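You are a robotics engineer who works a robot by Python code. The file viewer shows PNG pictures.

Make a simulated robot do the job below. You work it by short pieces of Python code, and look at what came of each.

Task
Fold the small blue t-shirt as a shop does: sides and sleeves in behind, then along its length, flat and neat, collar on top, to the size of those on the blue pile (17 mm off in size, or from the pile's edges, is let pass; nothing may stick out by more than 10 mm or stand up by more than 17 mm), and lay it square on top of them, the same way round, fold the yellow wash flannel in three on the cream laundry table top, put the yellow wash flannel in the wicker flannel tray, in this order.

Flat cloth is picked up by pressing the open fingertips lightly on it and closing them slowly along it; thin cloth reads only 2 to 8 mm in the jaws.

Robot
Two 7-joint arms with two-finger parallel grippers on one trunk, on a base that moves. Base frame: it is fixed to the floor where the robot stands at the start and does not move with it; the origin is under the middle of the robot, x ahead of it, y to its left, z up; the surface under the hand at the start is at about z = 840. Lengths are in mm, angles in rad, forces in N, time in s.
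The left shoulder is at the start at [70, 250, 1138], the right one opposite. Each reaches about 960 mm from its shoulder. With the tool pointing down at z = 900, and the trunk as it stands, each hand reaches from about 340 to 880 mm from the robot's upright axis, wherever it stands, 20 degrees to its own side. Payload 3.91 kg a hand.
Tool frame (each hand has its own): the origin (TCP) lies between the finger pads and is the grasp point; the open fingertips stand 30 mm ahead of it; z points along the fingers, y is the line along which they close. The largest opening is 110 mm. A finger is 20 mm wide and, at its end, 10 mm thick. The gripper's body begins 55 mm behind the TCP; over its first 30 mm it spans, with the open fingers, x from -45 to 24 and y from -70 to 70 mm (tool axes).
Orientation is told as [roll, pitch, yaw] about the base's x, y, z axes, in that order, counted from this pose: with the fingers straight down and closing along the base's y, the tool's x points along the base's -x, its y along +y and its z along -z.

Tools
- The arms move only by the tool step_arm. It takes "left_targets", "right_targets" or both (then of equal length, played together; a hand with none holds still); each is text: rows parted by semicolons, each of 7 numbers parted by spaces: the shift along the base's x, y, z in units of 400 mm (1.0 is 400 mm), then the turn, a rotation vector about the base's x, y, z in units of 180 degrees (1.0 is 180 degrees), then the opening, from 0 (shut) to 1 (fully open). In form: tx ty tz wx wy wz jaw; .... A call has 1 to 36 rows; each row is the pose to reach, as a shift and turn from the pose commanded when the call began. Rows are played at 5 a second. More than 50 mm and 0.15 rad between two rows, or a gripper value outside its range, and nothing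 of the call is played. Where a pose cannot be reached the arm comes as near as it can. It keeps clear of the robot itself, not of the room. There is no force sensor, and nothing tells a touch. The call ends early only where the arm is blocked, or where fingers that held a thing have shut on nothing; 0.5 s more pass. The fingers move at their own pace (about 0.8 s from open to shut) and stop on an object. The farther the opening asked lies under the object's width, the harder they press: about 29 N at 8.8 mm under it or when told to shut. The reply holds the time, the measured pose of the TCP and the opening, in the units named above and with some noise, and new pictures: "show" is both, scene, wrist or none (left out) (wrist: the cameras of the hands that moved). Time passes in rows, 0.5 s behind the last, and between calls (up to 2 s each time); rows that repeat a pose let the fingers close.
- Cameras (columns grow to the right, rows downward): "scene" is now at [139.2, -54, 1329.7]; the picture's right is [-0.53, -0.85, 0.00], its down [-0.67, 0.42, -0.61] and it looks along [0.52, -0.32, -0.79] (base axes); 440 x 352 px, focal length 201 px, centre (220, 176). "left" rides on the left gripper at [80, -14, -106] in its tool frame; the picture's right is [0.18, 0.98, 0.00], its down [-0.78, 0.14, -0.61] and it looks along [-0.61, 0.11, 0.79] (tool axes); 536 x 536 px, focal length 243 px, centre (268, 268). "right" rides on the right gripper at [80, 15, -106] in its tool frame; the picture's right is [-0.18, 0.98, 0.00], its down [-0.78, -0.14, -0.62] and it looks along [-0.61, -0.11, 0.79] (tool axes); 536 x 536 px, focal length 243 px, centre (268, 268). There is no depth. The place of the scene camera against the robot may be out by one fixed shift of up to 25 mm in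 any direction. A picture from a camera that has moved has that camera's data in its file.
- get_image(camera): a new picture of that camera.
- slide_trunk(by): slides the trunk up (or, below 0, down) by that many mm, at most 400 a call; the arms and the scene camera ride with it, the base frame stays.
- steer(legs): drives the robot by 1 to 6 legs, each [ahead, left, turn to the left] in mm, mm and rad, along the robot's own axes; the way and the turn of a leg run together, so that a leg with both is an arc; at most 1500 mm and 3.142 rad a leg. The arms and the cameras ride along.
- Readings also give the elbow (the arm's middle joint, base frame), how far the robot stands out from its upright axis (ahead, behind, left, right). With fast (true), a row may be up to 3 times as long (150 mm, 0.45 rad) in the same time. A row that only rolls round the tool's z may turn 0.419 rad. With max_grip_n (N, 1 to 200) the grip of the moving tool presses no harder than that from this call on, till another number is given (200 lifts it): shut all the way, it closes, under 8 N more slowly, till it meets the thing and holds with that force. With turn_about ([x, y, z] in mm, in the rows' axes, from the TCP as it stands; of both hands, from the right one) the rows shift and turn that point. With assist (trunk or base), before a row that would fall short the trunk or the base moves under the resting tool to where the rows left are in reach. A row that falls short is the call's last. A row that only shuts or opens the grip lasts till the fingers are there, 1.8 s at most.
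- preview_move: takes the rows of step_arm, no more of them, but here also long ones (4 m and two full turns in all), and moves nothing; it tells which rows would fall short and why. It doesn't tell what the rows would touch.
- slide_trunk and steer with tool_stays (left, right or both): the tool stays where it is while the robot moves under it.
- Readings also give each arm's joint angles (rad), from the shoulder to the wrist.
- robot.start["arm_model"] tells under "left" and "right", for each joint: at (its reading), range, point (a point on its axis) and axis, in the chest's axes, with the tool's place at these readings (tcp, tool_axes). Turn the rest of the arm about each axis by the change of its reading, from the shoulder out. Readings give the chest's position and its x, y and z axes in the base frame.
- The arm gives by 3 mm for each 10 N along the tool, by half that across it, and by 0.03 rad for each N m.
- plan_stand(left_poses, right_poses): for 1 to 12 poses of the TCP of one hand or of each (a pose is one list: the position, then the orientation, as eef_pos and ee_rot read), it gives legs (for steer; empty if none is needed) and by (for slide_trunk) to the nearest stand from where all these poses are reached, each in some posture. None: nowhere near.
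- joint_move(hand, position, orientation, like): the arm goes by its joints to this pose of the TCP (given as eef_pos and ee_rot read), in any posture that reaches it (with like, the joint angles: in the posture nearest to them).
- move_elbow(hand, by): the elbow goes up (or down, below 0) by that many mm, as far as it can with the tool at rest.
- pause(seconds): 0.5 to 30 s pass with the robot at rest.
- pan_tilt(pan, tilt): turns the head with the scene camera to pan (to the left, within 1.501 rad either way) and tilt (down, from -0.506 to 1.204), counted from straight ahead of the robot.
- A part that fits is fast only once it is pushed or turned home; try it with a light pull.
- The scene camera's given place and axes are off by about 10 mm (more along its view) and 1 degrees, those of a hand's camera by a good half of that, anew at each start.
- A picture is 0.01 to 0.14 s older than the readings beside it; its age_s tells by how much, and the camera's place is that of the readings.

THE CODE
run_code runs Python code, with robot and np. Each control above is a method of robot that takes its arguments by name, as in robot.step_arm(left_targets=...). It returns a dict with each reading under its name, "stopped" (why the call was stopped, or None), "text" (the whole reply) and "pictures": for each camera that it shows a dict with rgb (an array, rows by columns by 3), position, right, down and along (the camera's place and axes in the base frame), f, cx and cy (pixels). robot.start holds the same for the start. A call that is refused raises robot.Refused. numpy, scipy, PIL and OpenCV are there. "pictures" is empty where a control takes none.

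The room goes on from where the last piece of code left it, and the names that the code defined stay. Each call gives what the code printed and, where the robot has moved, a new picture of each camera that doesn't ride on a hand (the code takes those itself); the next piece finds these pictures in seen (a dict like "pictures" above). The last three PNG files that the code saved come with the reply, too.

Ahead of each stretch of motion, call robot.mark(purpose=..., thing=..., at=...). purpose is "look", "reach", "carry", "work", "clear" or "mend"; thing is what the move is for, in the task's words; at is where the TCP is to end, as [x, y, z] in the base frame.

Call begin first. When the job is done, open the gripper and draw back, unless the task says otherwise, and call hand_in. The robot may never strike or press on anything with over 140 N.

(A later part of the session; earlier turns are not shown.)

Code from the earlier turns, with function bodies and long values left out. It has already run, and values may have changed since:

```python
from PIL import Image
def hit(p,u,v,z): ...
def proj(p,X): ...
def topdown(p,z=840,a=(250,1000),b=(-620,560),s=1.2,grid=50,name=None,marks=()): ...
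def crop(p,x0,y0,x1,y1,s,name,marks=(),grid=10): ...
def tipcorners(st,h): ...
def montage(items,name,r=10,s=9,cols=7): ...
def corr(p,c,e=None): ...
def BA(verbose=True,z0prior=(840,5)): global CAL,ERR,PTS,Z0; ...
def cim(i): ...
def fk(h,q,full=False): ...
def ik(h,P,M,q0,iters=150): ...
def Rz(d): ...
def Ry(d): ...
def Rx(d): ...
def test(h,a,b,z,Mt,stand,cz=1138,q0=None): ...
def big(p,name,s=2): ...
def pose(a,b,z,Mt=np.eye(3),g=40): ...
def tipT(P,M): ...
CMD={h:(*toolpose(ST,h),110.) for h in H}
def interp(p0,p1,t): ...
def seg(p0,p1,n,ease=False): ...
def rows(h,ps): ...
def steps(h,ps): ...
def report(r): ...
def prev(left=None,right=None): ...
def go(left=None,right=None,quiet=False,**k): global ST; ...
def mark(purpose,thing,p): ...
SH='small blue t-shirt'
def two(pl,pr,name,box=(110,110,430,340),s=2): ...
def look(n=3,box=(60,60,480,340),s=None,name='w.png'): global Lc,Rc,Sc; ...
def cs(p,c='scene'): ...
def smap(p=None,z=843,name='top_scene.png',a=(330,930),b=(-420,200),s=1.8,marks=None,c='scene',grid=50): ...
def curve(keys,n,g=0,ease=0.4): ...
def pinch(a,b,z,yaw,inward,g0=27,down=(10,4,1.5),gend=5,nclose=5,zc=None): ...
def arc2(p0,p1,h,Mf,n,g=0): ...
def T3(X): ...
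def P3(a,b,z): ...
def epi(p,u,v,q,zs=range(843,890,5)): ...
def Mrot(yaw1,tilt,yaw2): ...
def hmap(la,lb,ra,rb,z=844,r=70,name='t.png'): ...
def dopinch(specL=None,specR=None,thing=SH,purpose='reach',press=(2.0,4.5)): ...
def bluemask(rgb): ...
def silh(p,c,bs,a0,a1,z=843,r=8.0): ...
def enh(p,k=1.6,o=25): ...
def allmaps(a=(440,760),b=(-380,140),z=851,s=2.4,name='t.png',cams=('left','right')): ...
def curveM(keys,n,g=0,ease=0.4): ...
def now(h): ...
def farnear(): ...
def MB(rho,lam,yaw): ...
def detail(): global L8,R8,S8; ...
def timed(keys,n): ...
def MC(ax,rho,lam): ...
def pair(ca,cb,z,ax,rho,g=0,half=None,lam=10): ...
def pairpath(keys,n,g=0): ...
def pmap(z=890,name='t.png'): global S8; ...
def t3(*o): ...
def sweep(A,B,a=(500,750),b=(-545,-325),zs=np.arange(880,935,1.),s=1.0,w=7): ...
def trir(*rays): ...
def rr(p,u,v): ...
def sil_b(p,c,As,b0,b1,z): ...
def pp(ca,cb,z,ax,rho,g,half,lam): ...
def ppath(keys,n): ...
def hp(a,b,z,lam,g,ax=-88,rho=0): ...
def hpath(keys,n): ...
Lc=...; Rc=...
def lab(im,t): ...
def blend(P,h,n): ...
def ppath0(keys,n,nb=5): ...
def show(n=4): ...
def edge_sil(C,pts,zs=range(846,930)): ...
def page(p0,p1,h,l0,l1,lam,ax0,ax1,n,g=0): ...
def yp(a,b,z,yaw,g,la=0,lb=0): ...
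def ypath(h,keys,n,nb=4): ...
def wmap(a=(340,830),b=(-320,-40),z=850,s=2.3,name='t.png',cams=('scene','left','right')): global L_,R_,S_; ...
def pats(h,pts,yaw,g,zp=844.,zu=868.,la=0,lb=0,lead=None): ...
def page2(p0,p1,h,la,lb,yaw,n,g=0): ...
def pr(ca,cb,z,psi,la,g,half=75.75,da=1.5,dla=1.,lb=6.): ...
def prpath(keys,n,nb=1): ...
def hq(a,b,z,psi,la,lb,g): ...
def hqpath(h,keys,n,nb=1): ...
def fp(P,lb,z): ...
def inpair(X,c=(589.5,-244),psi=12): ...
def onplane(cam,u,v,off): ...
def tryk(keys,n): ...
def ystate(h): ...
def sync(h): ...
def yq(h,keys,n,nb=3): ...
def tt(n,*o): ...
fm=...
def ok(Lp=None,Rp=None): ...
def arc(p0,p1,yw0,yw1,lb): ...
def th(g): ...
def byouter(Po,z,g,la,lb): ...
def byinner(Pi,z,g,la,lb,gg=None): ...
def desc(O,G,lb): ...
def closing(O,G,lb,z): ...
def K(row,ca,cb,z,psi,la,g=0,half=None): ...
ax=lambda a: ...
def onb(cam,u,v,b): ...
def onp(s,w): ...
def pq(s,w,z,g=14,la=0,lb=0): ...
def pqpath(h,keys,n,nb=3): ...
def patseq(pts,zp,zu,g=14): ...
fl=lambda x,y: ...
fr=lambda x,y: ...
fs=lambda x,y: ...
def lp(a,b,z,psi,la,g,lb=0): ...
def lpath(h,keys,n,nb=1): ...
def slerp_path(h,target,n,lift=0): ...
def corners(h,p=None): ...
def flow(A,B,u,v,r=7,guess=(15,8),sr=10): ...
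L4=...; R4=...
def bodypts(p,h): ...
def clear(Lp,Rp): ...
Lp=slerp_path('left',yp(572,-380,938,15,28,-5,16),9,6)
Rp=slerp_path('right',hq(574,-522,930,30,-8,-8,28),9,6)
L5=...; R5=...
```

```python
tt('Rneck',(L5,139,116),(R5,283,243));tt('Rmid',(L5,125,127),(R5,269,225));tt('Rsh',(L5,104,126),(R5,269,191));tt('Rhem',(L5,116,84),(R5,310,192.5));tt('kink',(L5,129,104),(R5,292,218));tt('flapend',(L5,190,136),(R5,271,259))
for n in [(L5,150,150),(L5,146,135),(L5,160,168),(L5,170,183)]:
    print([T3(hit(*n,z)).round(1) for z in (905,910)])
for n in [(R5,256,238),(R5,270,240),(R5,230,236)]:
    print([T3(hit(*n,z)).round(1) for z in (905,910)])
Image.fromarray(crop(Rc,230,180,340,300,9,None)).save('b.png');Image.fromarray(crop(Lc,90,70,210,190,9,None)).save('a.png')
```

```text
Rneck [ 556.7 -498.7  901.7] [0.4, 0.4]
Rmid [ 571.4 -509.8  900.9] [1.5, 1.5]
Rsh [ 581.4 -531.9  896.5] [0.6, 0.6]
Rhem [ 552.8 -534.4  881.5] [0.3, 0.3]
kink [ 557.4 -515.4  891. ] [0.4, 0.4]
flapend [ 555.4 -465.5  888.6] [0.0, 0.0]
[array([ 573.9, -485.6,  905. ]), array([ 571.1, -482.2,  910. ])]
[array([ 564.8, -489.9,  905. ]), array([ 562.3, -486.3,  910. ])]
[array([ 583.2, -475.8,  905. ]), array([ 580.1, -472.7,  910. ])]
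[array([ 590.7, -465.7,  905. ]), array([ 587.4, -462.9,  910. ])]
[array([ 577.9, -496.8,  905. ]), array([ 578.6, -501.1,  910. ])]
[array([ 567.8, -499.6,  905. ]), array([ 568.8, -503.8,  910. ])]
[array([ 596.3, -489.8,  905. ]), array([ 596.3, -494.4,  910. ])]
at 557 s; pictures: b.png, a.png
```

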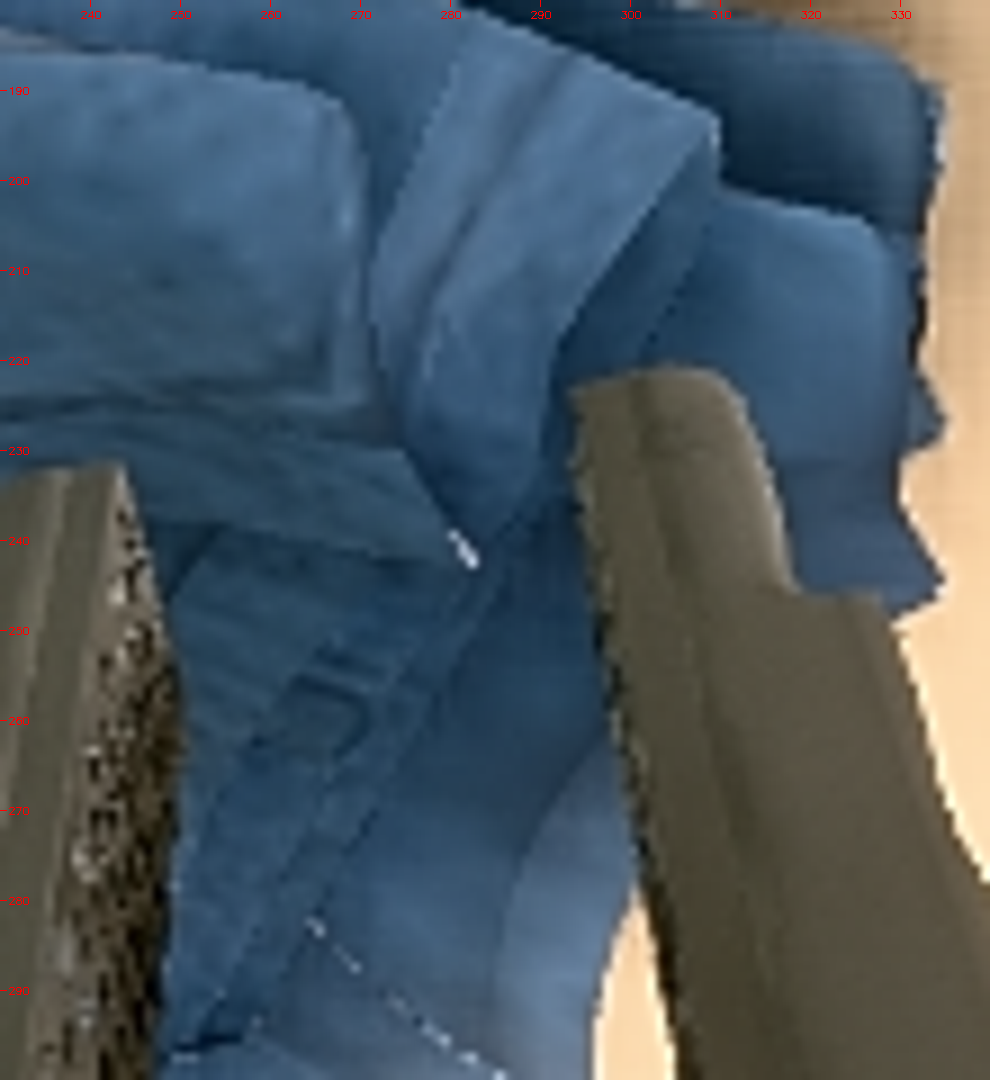

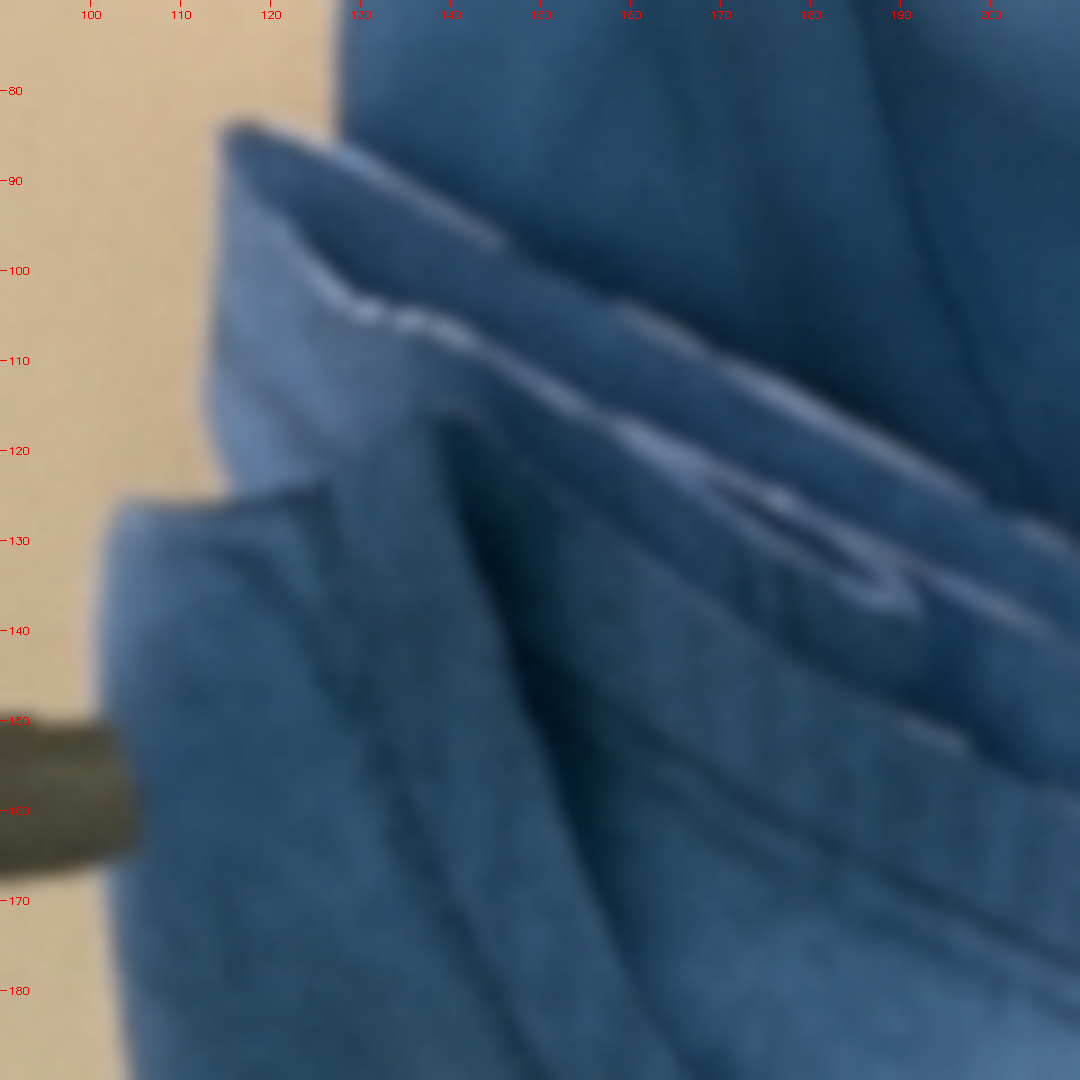

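```python
u30=np.array([np.cos(np.radians(30)),np.sin(np.radians(30))]);v30=np.array([-u30[1],u30[0]])
print(np.array([557,-501])@u30,np.array([573,-513])@u30,np.array([581,-532])@u30,np.array([557,-501])@v30,np.array([573,-513])@v30,np.array([581,-532])@v30)
OFF=np.array([1.8,-0.8,-1.2])
def ro(s,z,g,la=8,lb=-4,w=-731.):
    p=np.r_[s*u30+w*v30,z]+OFF
    return lp(*p,30,la,g,lb)
def lo(bo,z,g,a=566,lb=15,yaw=3,la=0):
    "left pose from the +b finger's inner tip corner"
    y=Ry(la)@Rx(-lb)@Rz(yaw)@np.array([0,1,0.]);c=np.array([a,bo,z])+np.array([1.4,-0.8,-1.4])-y*g/2
    return yp(*c,yaw,g,la,lb)
Lp=slerp_path('left',lo(-385,915,28),4)+[lo(-385,z,28) for z in (906,899,896)]
Rp=slerp_path('right',ro(226.5,918,28),4)+[ro(226.5,z,28) for z in (909,903,900.5)]
print(clear(Lp,Rp),tipT(*Lp[-1][:2]),tipT(*Rp[-1][:2]))
for k,X in corners('left',Lp[-1]).items(): print(k,T3(X).round(1))
for k,X in corners('right',Rp[-1]).items(): print(k,T3(X).round(1))
print(ok(Lp,Rp))
```

```text
231.8761499079324 239.7325563684834 237.16075959875891 -712.3787272960037 -730.771032141417 -751.2255148133213
[43, 30, 14, 11, 11, 11, 12] [ 568.13270339 -399.30442882  898.2185008 ] [ 575.46111621 -513.68269369  897.35157659]
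(1, 1) [ 557.4 -386.3  894.7]
(1, -1) [ 577.4 -385.3  894.5]
(-1, 1) [ 558.9 -413.3  902. ]
(-1, -1) [ 578.9 -412.3  901.7]
(1, 1) [ 568.6 -529.4  898.6]
(1, -1) [ 558.5 -512.2  900. ]
(-1, 1) [ 592.4 -515.1  894.7]
(-1, -1) [ 582.3 -497.9  896.1]
left 7 [9.833 0.057]
right 7 [9.   0.08]
every row is in reach
True
at 557 s; pictures: scene
```

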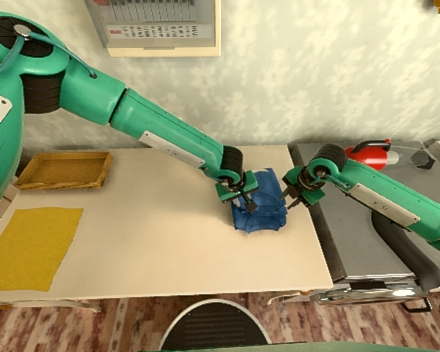

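```python
Rp=slerp_path('right',ro(226.5,918,28,6,-5),4)+[ro(226.5,z,28,6,-5) for z in (909,903,900.5)]
c=clear([CMD['left']]*7,Rp);print(c)
if min(c)>24 and ok(None,Rp):
    mark('mend',SH,Rp[-1]);go(None,Rp)
    look(5)
    Image.fromarray(np.hstack([crop(Lc,70,60,220,210,5,None),crop(Rc,200,160,350,310,5,None)])).save('a.png')
```

```text
[48, 45, 38, 35, 39, 37, 36]
right 7 [9.    0.069]
every row is in reach
left tip [ 570.6 -379.3  939.7] cmd [ 572. -380.  938.] roterr [0.1 0.2 0.1] gap 26.8 q [ 1.76  0.01 -2.23  1.75 -1.64  0.63 -1.14]
right tip [ 573.7 -512.6  898.9] cmd [ 575.5 -513.7  897.8] roterr [ 0.3 -0.1  0. ] gap 28.3 q [ 0.68  0.8  -0.95  1.88 -2.03  1.71  1.93]
t 558.4 stopped None chest [-35.4, -285.3, 1319.1]
at 558 s; pictures: scene, w.png, a.png
```

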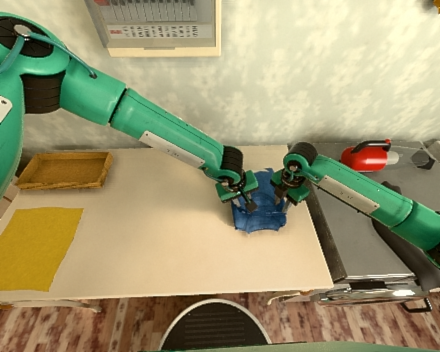

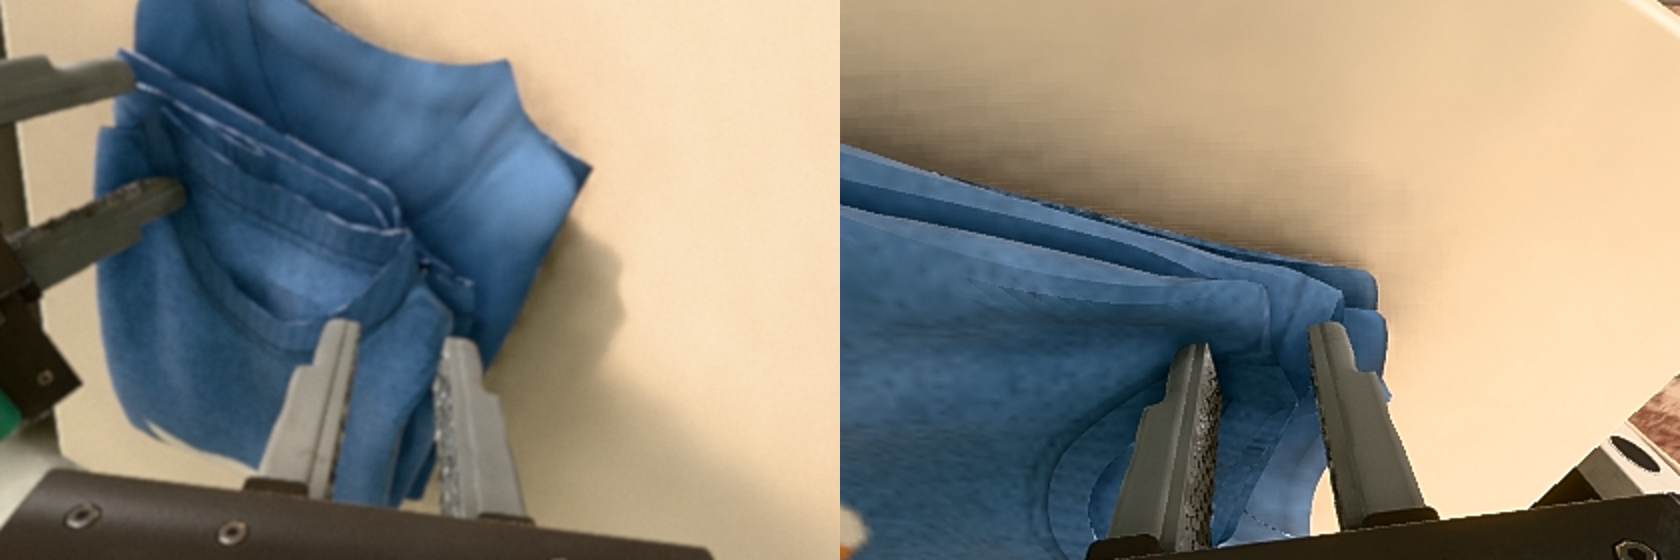

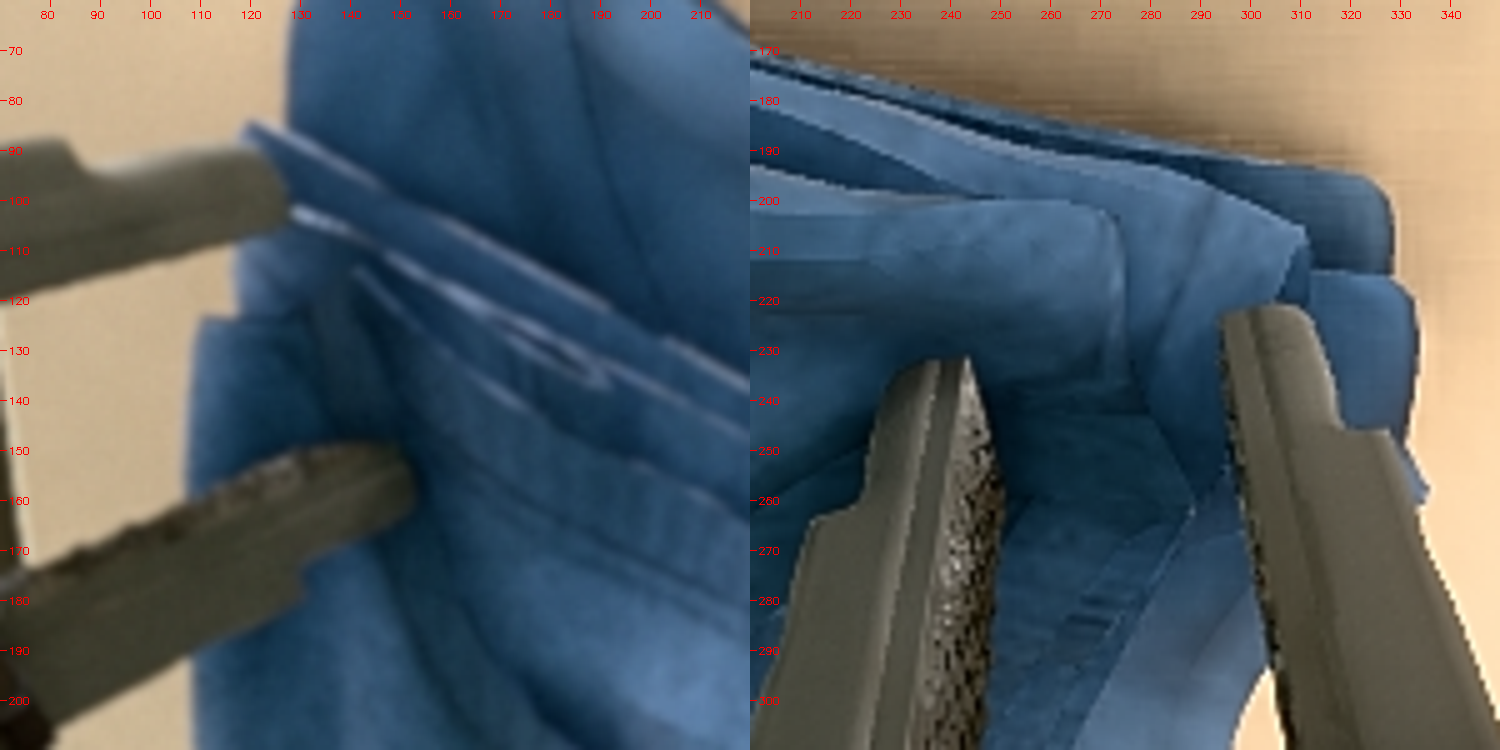

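```python
L6,R6=cs(Lc,'left'),cs(Rc,'right')
tt('Rneck',(L6,142,114),(R6,288,262));tt('Rmid',(L6,130,124),(R6,276,239));tt('Rsh',(L6,110,123),(R6,273,203));tt('Rhem',(L6,119,84.5),(R6,311,206));tt('crest',(L6,122,116),(R6,281,232))
for k,X in corners('right').items(): print(k,T3(X).round(1),proj(L6,X).round(1),proj(R6,X).round(1))
tt('outer',(L6,128,102),(R6,298,251));tt('inner',(L6,149,150),(R6,250,258))
```

```text
Rneck [ 556.2 -499.2  897.4] [0.6, 0.6]
Rmid [ 569.6 -511.7  893.5] [0.3, 0.3]
Rsh [ 579.5 -532.2  890. ] [0.2, 0.2]
Rhem [ 552.2 -533.2  879.9] [0.0, 0.0]
crest [ 567.9 -517.9  893.7] [1.3, 1.3]
(1, 1) [ 566.7 -528.5  899.4] [104.6 109.7] [293.6 222.5]
(1, -1) [ 556.6 -511.3  901.2] [123.7 107.3] [297.3 251.2]
(-1, 1) [ 590.9 -513.9  896.6] [123.8 150.1] [245.4 230.4]
(-1, -1) [ 580.8 -496.8  898.4] [141.9 149.4] [252.8 257.9]
outer [ 553.7 -510.   898.1] [1.0, 1.0]
inner [ 580.8 -493.4  894.2] [0.4, 0.4]
at 558 s; pictures: none, as the robot has not moved
```

```python
def rn(a,b,z,g,psi=18,la=-8,lb=-6): return lp(*(np.array([a,b,z])+OFF),psi,la,g,lb)
Rp=[ro(226,906,28,3,-5),rn(556,-513,909,27,24,-2),rn(553,-506,907,26,20,-6),rn(552.5,-502,901,26),rn(552.5,-501,896.5,26)]
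c=clear([CMD['left']]*5,Rp);print(c)
if min(c)>22 and ok(None,Rp):
    mark('mend',SH,Rp[-1]);go(None,Rp)
    look(5);L6,R6=cs(Lc,'left'),cs(Rc,'right')
    Image.fromarray(np.hstack([crop(Lc,90,60,240,210,5,None),crop(Rc,200,160,350,310,5,None)])).save('a.png')
```

```text
[41, 41, 37, 36, 37]
right 5 [9.244 0.138]
every row is in reach
left tip [ 570.7 -379.3  939.6] cmd [ 572. -380.  938.] roterr [0.1 0.2 0.1] gap 26.8 q [ 1.76  0.01 -2.23  1.75 -1.64  0.63 -1.15]
right tip [ 564.8 -496.2  898.3] cmd [ 566.5 -497.8  897.1] roterr [0.3 0.1 0.2] gap 25.5 q [ 0.53  0.87 -0.87  2.05 -2.18  1.49  2.17]
t 559.8 stopped None chest [-35.7, -285.3, 1319.1]
at 560 s; pictures: scene, w.png, a.png
```

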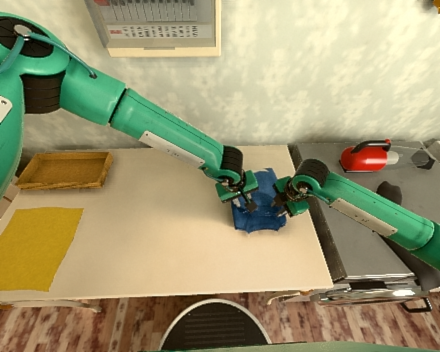

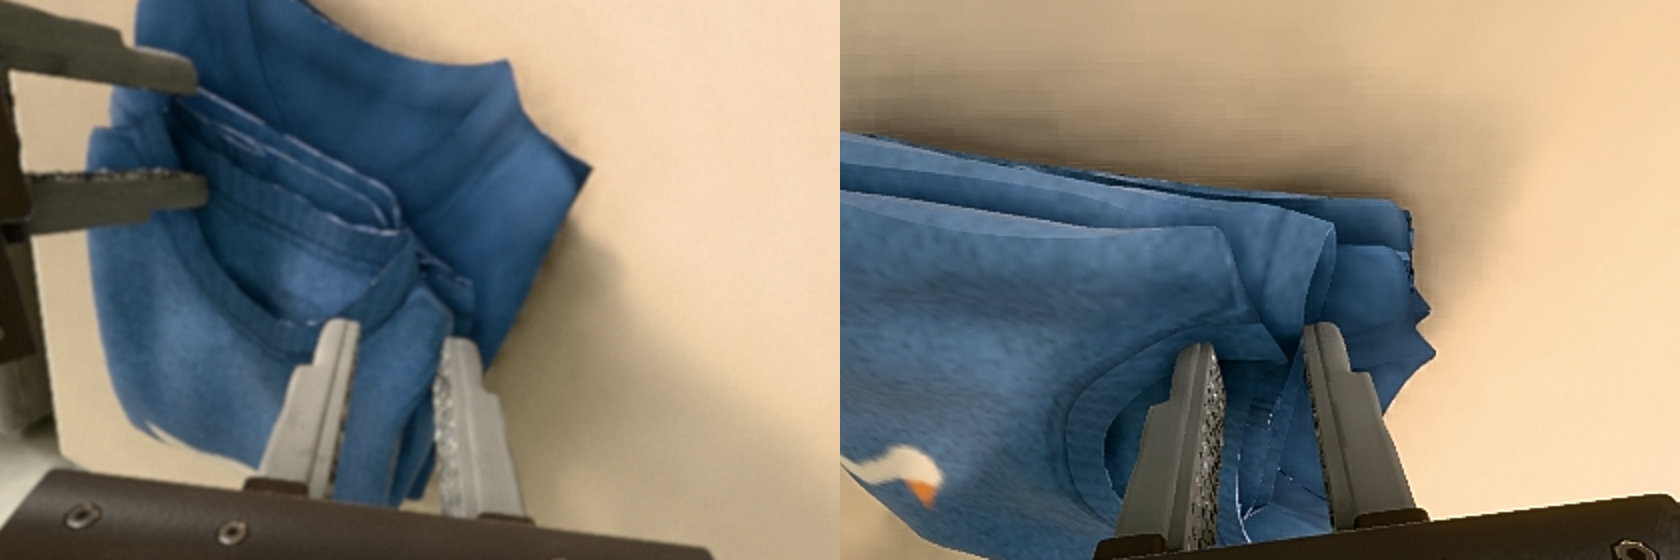

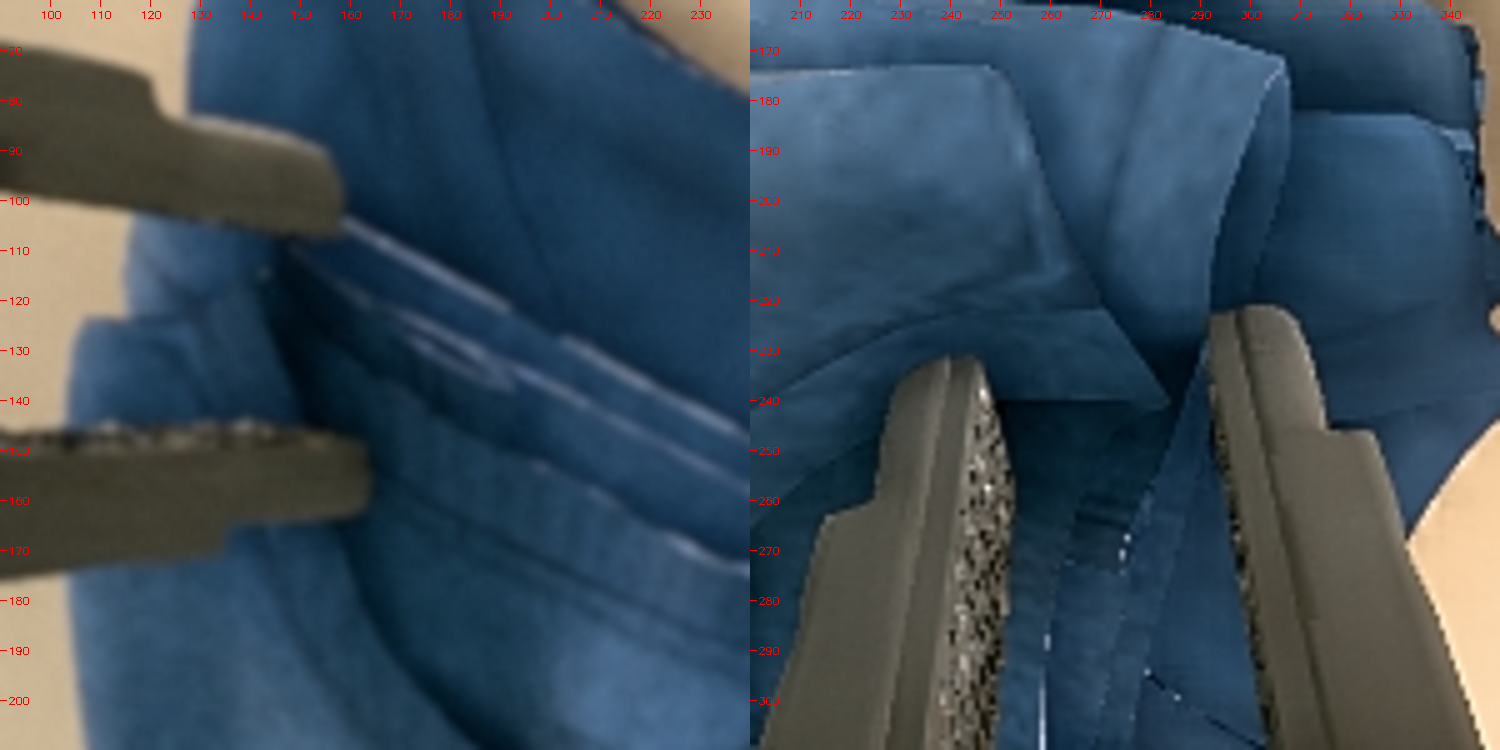

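```python
tt('Rneck',(L6,143,114.5),(R6,284,241));tt('Rmid',(L6,128,124),(R6,264,215));tt('flapend',(L6,191,136),(R6,274,273));tt('outer',(L6,157,106),(R6,295,251));tt('inner',(L6,163,148),(R6,252,258))
for k,X in corners('right').items(): print(k,T3(X).round(1),proj(L6,X).round(1),proj(R6,X).round(1))
tt('hemedge',(L6,152,114),(R6,286,243));tt('hemedge',(L6,158,117),(R6,284,249));tt('hemedge',(L6,146,110),(R6,289,235))
```

```text
Rneck [ 556.7 -498.3  897.7] [1.1, 1.1]
Rmid [ 570.9 -512.   895.2] [1.4, 1.4]
flapend [ 556.2 -462.9  891. ] [2.2, 2.2]
outer [ 547.6 -489.9  894.8] [1.6, 1.6]
inner [ 573.2 -479.8  897.5] [2.1, 2.1]
(1, 1) [ 556.3 -509.6  895.4] [131.5 107.3] [290.8 223.1]
(1, -1) [ 549.5 -491.   897.5] [153.2 111. ] [294.7 251.7]
(-1, 1) [ 580.2 -501.4  899. ] [136.1 145.7] [247.3 230.3]
(-1, -1) [ 573.3 -482.7  901.2] [156.4 150.2] [254.6 257.9]
hemedge [ 554.7 -494.   893.8] [1.2, 1.2]
hemedge [ 554.6 -489.   893.8] [1.5, 1.5]
hemedge [ 554.4 -499.6  892.9] [0.9, 0.9]
at 560 s; pictures: none, as the robot has not moved
```

```python
d=np.array([np.cos(np.radians(18)),np.sin(np.radians(18))])
Rp=[rn(*(np.array([552.5,-501])+d*s),896.3,g) for s,g in [(4,21),(8,16),(12,10),(15.5,5),(18,0),(18,0)]]
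p1=np.array([552.5,-501])+d*18
Rp+=[rn(p1[0]-1,p1[1],902,0,18,-12),rn(p1[0]-4,p1[1]-1,909,0,19,-18),rn(p1[0]-7,p1[1]-1,913,0,20,-24)]
if ok(None,Rp):
    mark('mend',SH,Rp[-1]);go(None,Rp)
    look(5);L6,R6=cs(Lc,'left'),cs(Rc,'right')
    Image.fromarray(np.hstack([crop(Lc,70,60,220,210,5,None),crop(Rc,200,160,350,310,5,None)])).save('a.png')
```

```text
right 9 [8.71  0.106]
every row is in reach
left tip [ 570.5 -379.3  939.7] cmd [ 572. -380.  938.] roterr [0.1 0.2 0.1] gap 26.8 q [ 1.76  0.01 -2.23  1.75 -1.64  0.63 -1.15]
right tip [ 563.1 -495.6  912.9] cmd [ 564.4 -497.2  911.8] roterr [ 0.2 -0.1 -0.1] gap 2.7 q [ 0.39  0.98 -0.82  2.2  -2.38  1.22  2.19]
t 562.4 stopped None chest [-36.1, -285.4, 1318.8]
at 562 s; pictures: scene, w.png, a.png
```

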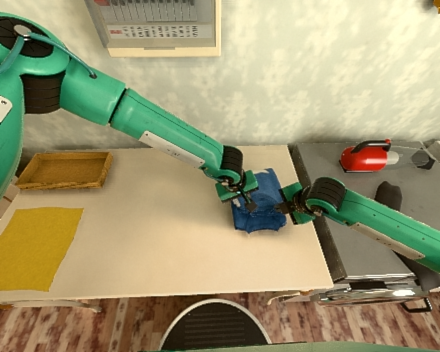

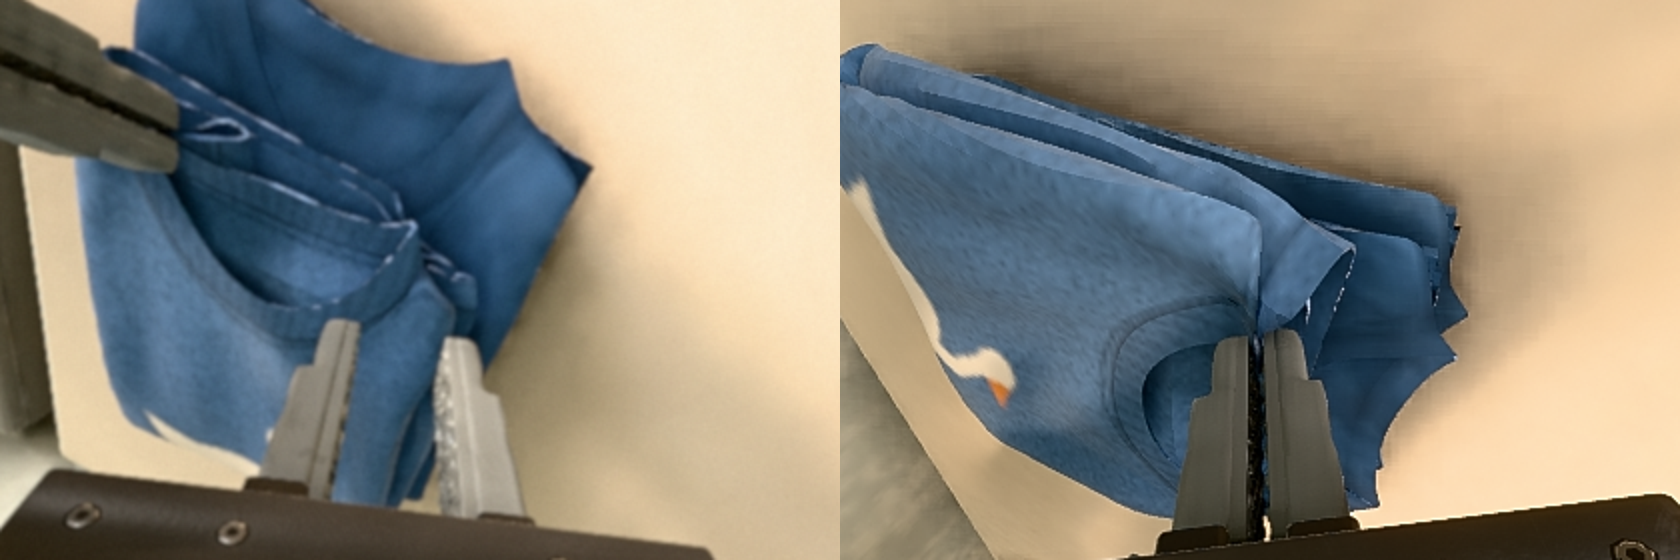

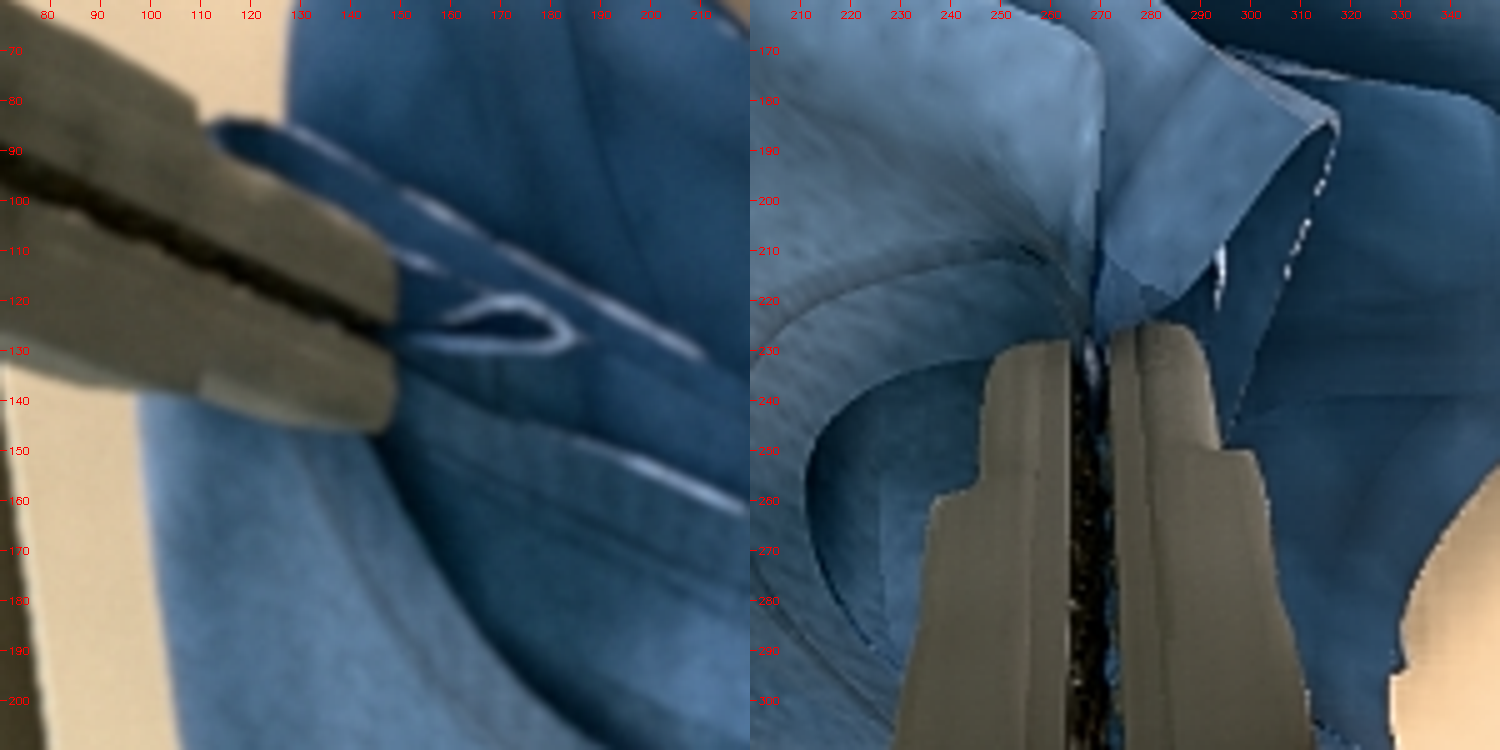

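```python
print([T3(hit(L6,267,171,z)).round(1) for z in (902,906,910)],[T3(hit(L6,249,196,z)).round(1) for z in (905,910)],[T3(hit(L6,271,198,z)).round(1) for z in (896,900)])
Lp=slerp_path('left',lo(-385,915,28,a=563),4)+[lo(-385,z,28,a=563) for z in (906,900,897)]
c=clear(Lp,[CMD['right']]*7);print(c)
if min(c)>22 and ok(Lp):
    mark('mend',SH,Lp[-1]);go(Lp)
    look(5);L7,R7=cs(Lc,'left'),cs(Rc,'right')
    Image.fromarray(crop(Lc,190,150,350,290,7,None)).save('a.png')
```

```text
[array([ 543.6, -398.5,  902. ]), array([ 542.1, -397.9,  906. ]), array([ 540.6, -397.2,  910. ])] [array([ 565.7, -402.7,  905. ]), array([ 563.1, -401.8,  910. ])] [array([ 562.4, -388.2,  896. ]), array([ 560.5, -387.8,  900. ])]
[34, 24, 14, 10, 16, 19, 18]
at 562 s; pictures: none, as the robot has not moved
```

```python
def near(l,r):
    A,B=bodypts(l,'left'),bodypts(r,'right');D=np.linalg.norm(A[:,None]-B[None],axis=-1);i,j=np.unravel_index(D.argmin(),D.shape)
    return round(float(D.min())),T3(A[i]).round(),T3(B[j]).round(),i,j
print(near(Lp[-1],CMD['right']))
pr1=p1+[-7,-1]
for lbL,laL,yw in [(15,0,3),(18,0,3),(18,8,3),(18,0,15)]:
  for psi,la,lb in [(20,-24,-6),(20,-24,-16),(30,-30,-10),(25,-15,-18),(18,-10,-18),(18,-10,-22)]:
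    print((lbL,laL,yw),(psi,la,lb),near(lo(-385,897,28,563,lbL,yw,laL),rn(*pr1,913,0,psi,la,lb))[0],near(lo(-392,918,0,560,lbL+5,yw,laL),rn(552,-501,900,26,psi,la,lb))[0])
```

```text
(18, array([ 579., -437., 1028.]), array([ 577., -453., 1022.]), np.int64(32), np.int64(0))
(15, 0, 3) (20, -24, -6) 18 26
(15, 0, 3) (20, -24, -16) 33 41
(15, 0, 3) (30, -30, -10) 30 37
(15, 0, 3) (25, -15, -18) 32 39
(15, 0, 3) (18, -10, -18) 29 40
(15, 0, 3) (18, -10, -22) 35 46
(18, 0, 3) (20, -24, -6) 24 31
(18, 0, 3) (20, -24, -16) 39 47
(18, 0, 3) (30, -30, -10) 35 42
(18, 0, 3) (25, -15, -18) 35 44
(18, 0, 3) (18, -10, -18) 32 46
(18, 0, 3) (18, -10, -22) 38 52
(18, 8, 3) (20, -24, -6) 21 33
(18, 8, 3) (20, -24, -16) 38 47
(18, 8, 3) (30, -30, -10) 32 38
(18, 8, 3) (25, -15, -18) 33 40
(18, 8, 3) (18, -10, -18) 35 46
(18, 8, 3) (18, -10, -22) 41 52
(18, 0, 15) (20, -24, -6) 20 35
(18, 0, 15) (20, -24, -16) 36 49
(18, 0, 15) (30, -30, -10) 31 35
(18, 0, 15) (25, -15, -18) 35 44
(18, 0, 15) (18, -10, -18) 36 52
(18, 0, 15) (18, -10, -22) 43 58
at 562 s; pictures: none, as the robot has not moved
```

```python
Lp=slerp_path('left',lo(-385,917,28,a=563,lb=17),5)+[lo(-385,z,28,a=563,lb=17) for z in (907,900,896.5)]
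Rp=slerp_path('right',rn(*pr1,911,0,20,-24,-14),3);Rp+=[Rp[-1]]*5
c=clear(Lp,Rp);print(c)
if min(c)>24 and ok(Lp,Rp):
    mark('mend',SH,Lp[-1]);go(Lp,Rp)
    look(5);L7,R7=cs(Lc,'left'),cs(Rc,'right')
    Image.fromarray(crop(Lc,190,150,350,290,7,None)).save('a.png')
```

```text
[39, 37, 33, 28, 25, 28, 32, 34]
left 8 [10.     0.047]
right 8 [1.978 0.053]
every row is in reach
left tip [ 564.1 -397.9  900.3] cmd [ 565.1 -399.2  899.2] roterr [ 0.4 -0.2  0.2] gap 26.8 q [ 1.64 -0.02 -2.22  1.64 -1.55  0.63 -1.47]
right tip [ 563.  -496.1  910.8] cmd [ 564.4 -497.2  909.8] roterr [0.1 0.1 0.2] gap 2.7 q [ 0.37  1.03 -0.79  2.14 -2.18  1.09  2.05]
t 564.3 stopped None chest [-36.0, -285.6, 1318.8]
at 565 s; pictures: scene, w.png, a.png
```

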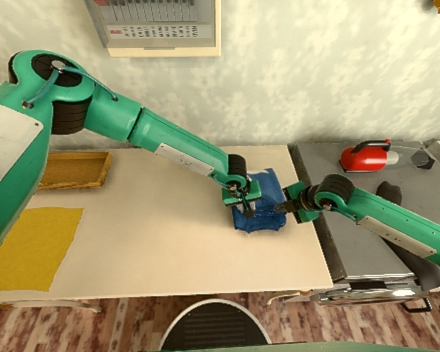

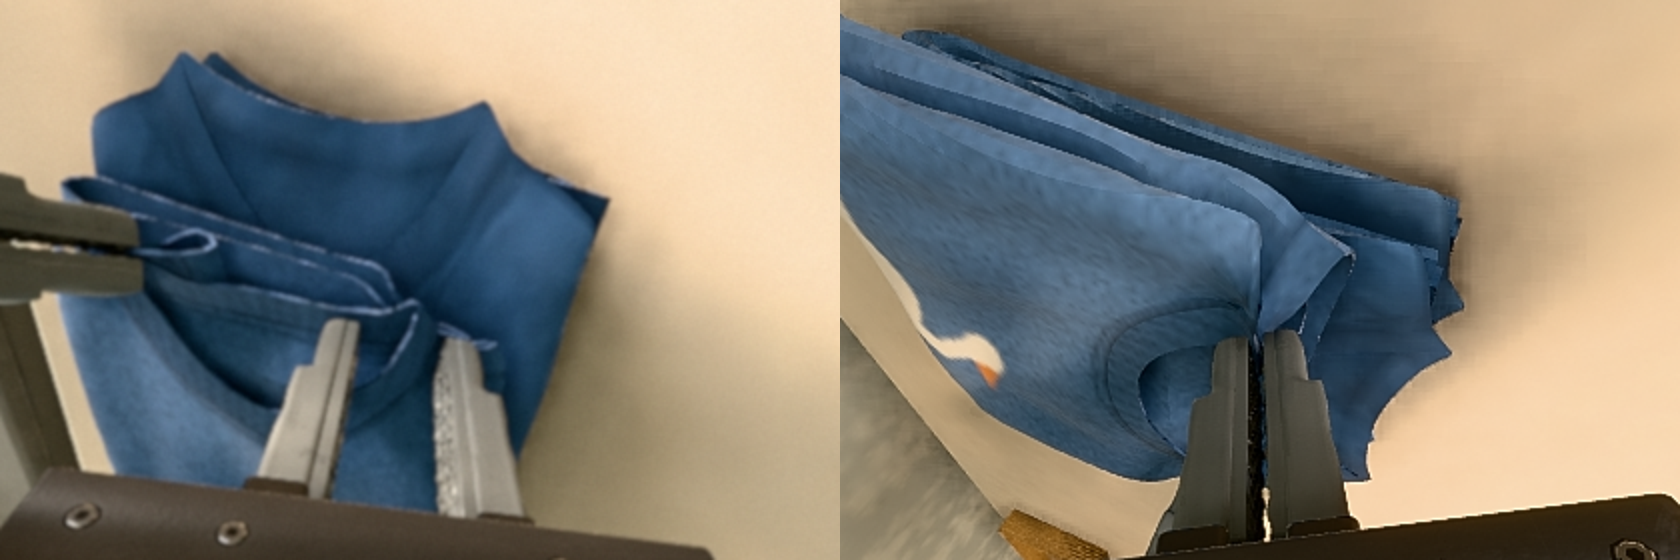

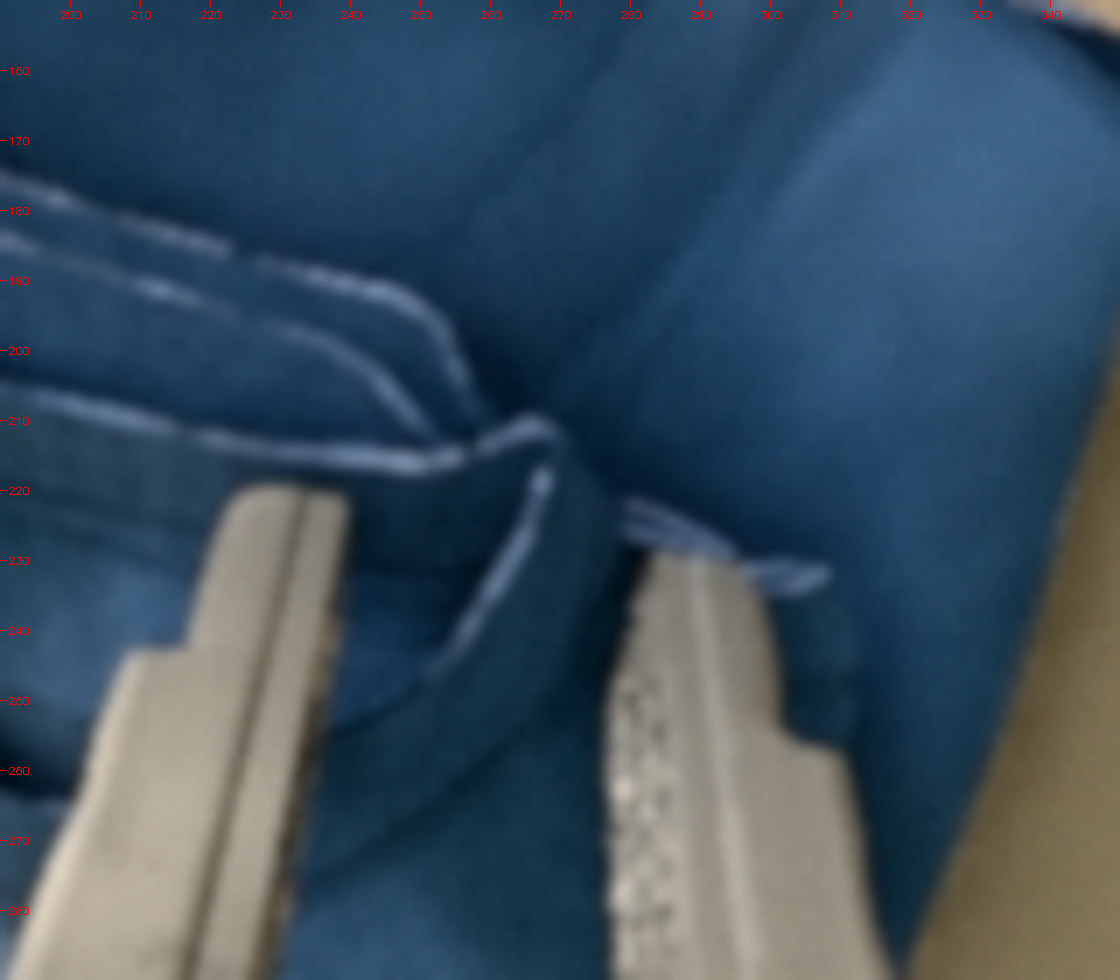

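```python
Lp=[lo(b_,896,g,a=563,lb=17) for b_,g in [(-385.5,22),(-386.5,16),(-387.5,10),(-388.5,5),(-389.5,0),(-389.5,0)]]
Lp+=[lo(-389.5,902,0,a=562,lb=15),lo(-389,909,0,a=560,lb=13),lo(-388,914,0,a=558,lb=12)]
c=clear(Lp,[CMD['right']]*9);print(c)
if min(c)>22 and ok(Lp):
    mark('mend',SH,Lp[-1]);go(Lp)
    look(5);L8,R8=cs(Lc,'left'),cs(Rc,'right')
    Image.fromarray(crop(Lc,60,120,380,300,5,None)).save('a.png')
```

```text
[37, 38, 40, 41, 43, 43, 38, 33, 31]
left 9 [7.542 0.035]
every row is in reach
left tip [ 558.1 -388.1  913.6] cmd [ 559.4 -388.8  912.6] roterr [0.2 0.  0.3] gap 2.1 q [ 1.69 -0.04 -2.21  1.66 -1.51  0.71 -1.46]
right tip [ 562.9 -495.8  910.7] cmd [ 564.4 -497.2  909.8] roterr [0.2 0.2 0.3] gap 2.7 q [ 0.37  1.03 -0.79  2.14 -2.18  1.08  2.05]
t 566.9 stopped None chest [-35.9, -285.6, 1318.8]
at 567 s; pictures: scene, w.png, a.png
```

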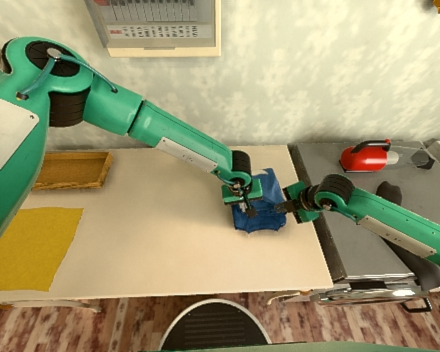

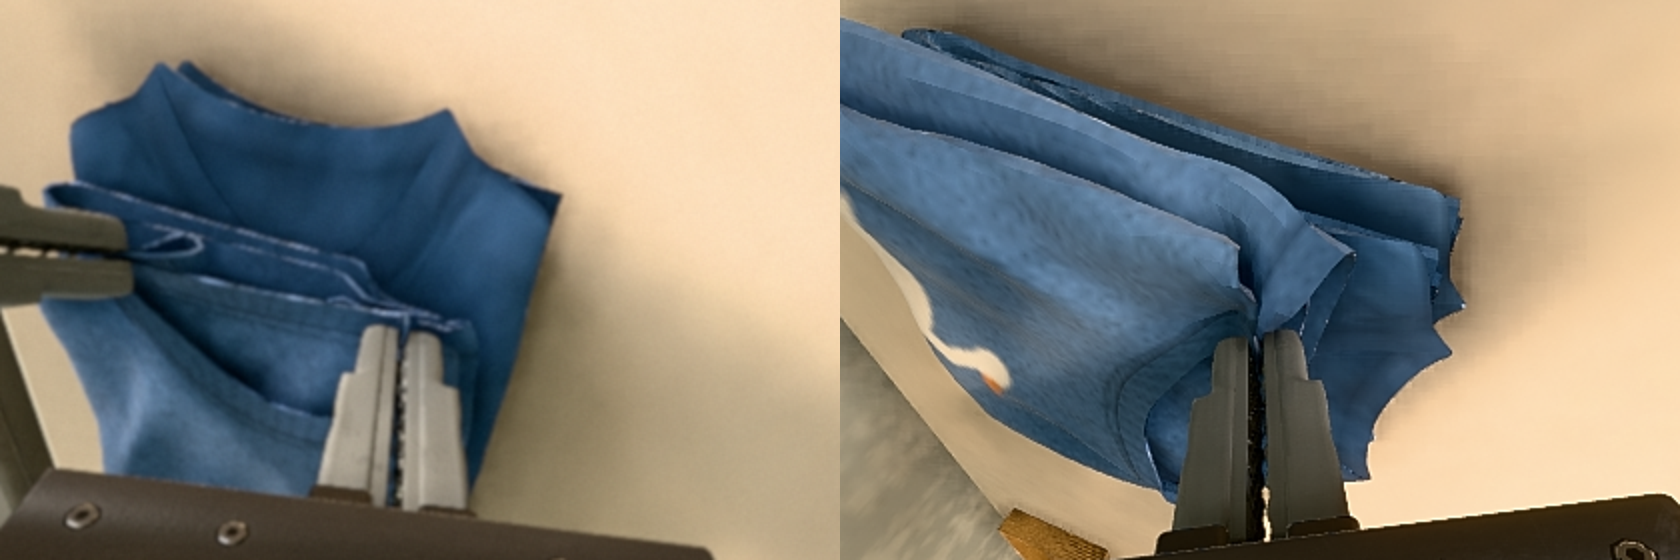

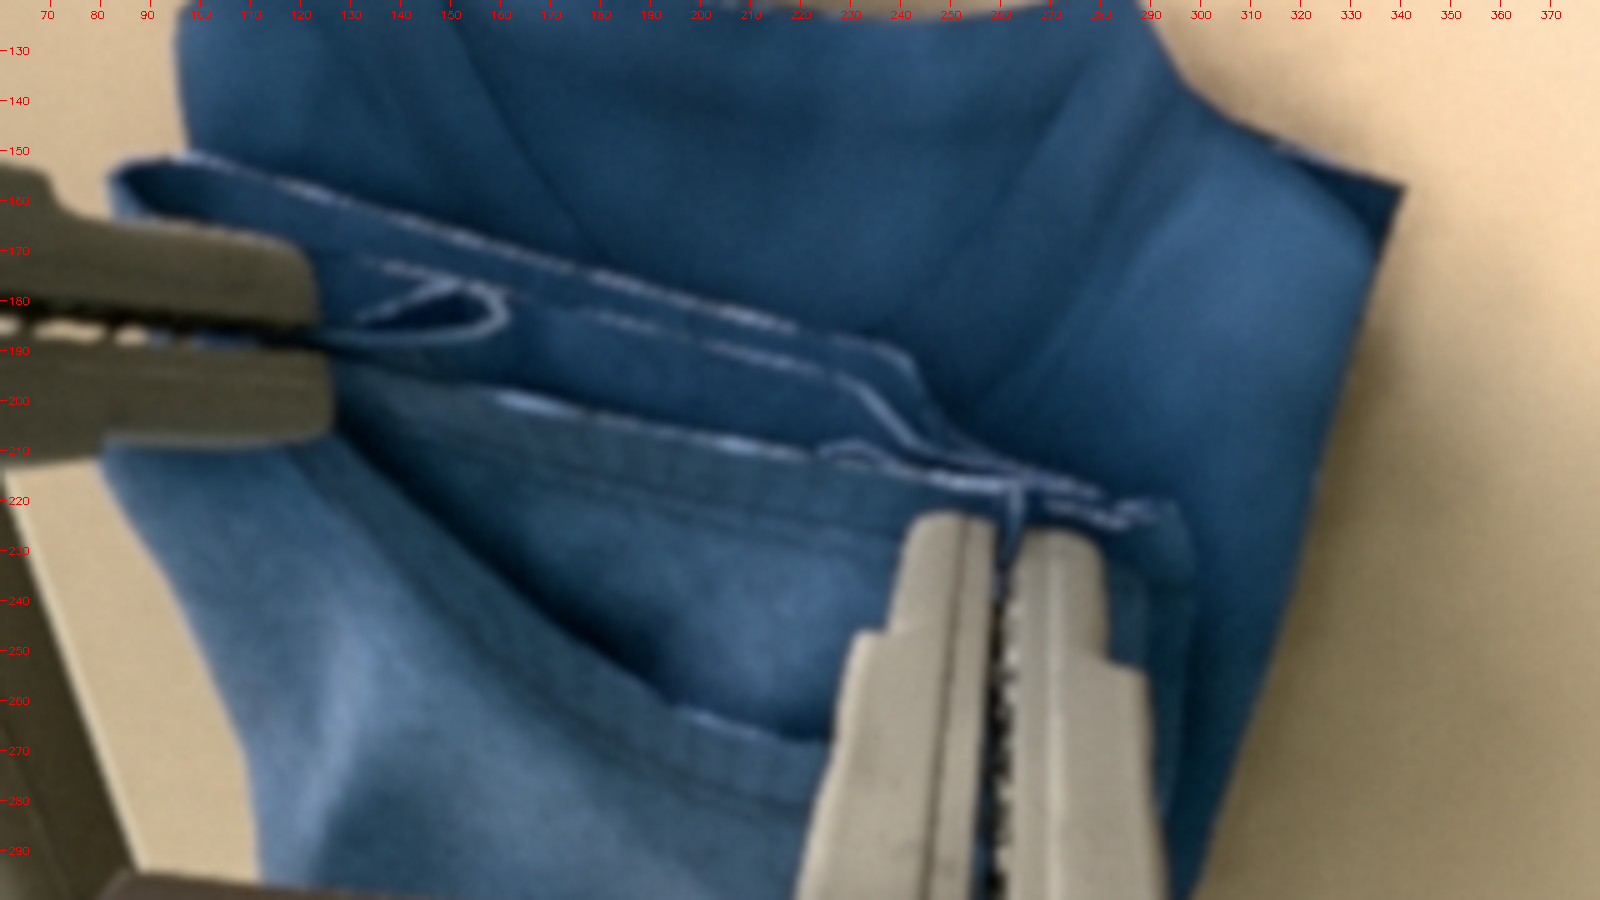

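```python
Rp=[rn(556,-500,906,10,19,-22,-14),rn(551,-501,904,18,18,-19,-14),rn(547,-502,903,25,17,-16,-14),rn(546,-502,903,28,17,-14,-14)]
c=clear([CMD['left']]*4,Rp);print(c)
if min(c)>22 and ok(None,Rp):
    mark('mend',SH,Rp[-1]);go(None,Rp)
    look(5);L8,R8=cs(Lc,'left'),cs(Rc,'right')
    Image.fromarray(np.hstack([crop(Lc,60,120,210,270,5,None),crop(Rc,200,160,350,310,5,None)])).save('a.png')
```

```text
[31, 30, 31, 28]
right 4 [3.517 0.055]
every row is in reach
left tip [ 558.4 -387.8  913.5] cmd [ 559.4 -388.8  912.6] roterr [0.2 0.  0.3] gap 1.9 q [ 1.69 -0.04 -2.21  1.66 -1.51  0.71 -1.46]
right tip [ 559.4 -498.3  906.3] cmd [ 560.8 -498.8  905.2] roterr [ 0.5 -0.1 -0. ] gap 27.8 q [ 0.44  0.97 -0.81  2.09 -2.09  1.27  2.11]
t 568.4 stopped None chest [-35.7, -285.6, 1318.8]
at 568 s; pictures: scene, w.png, a.png
```

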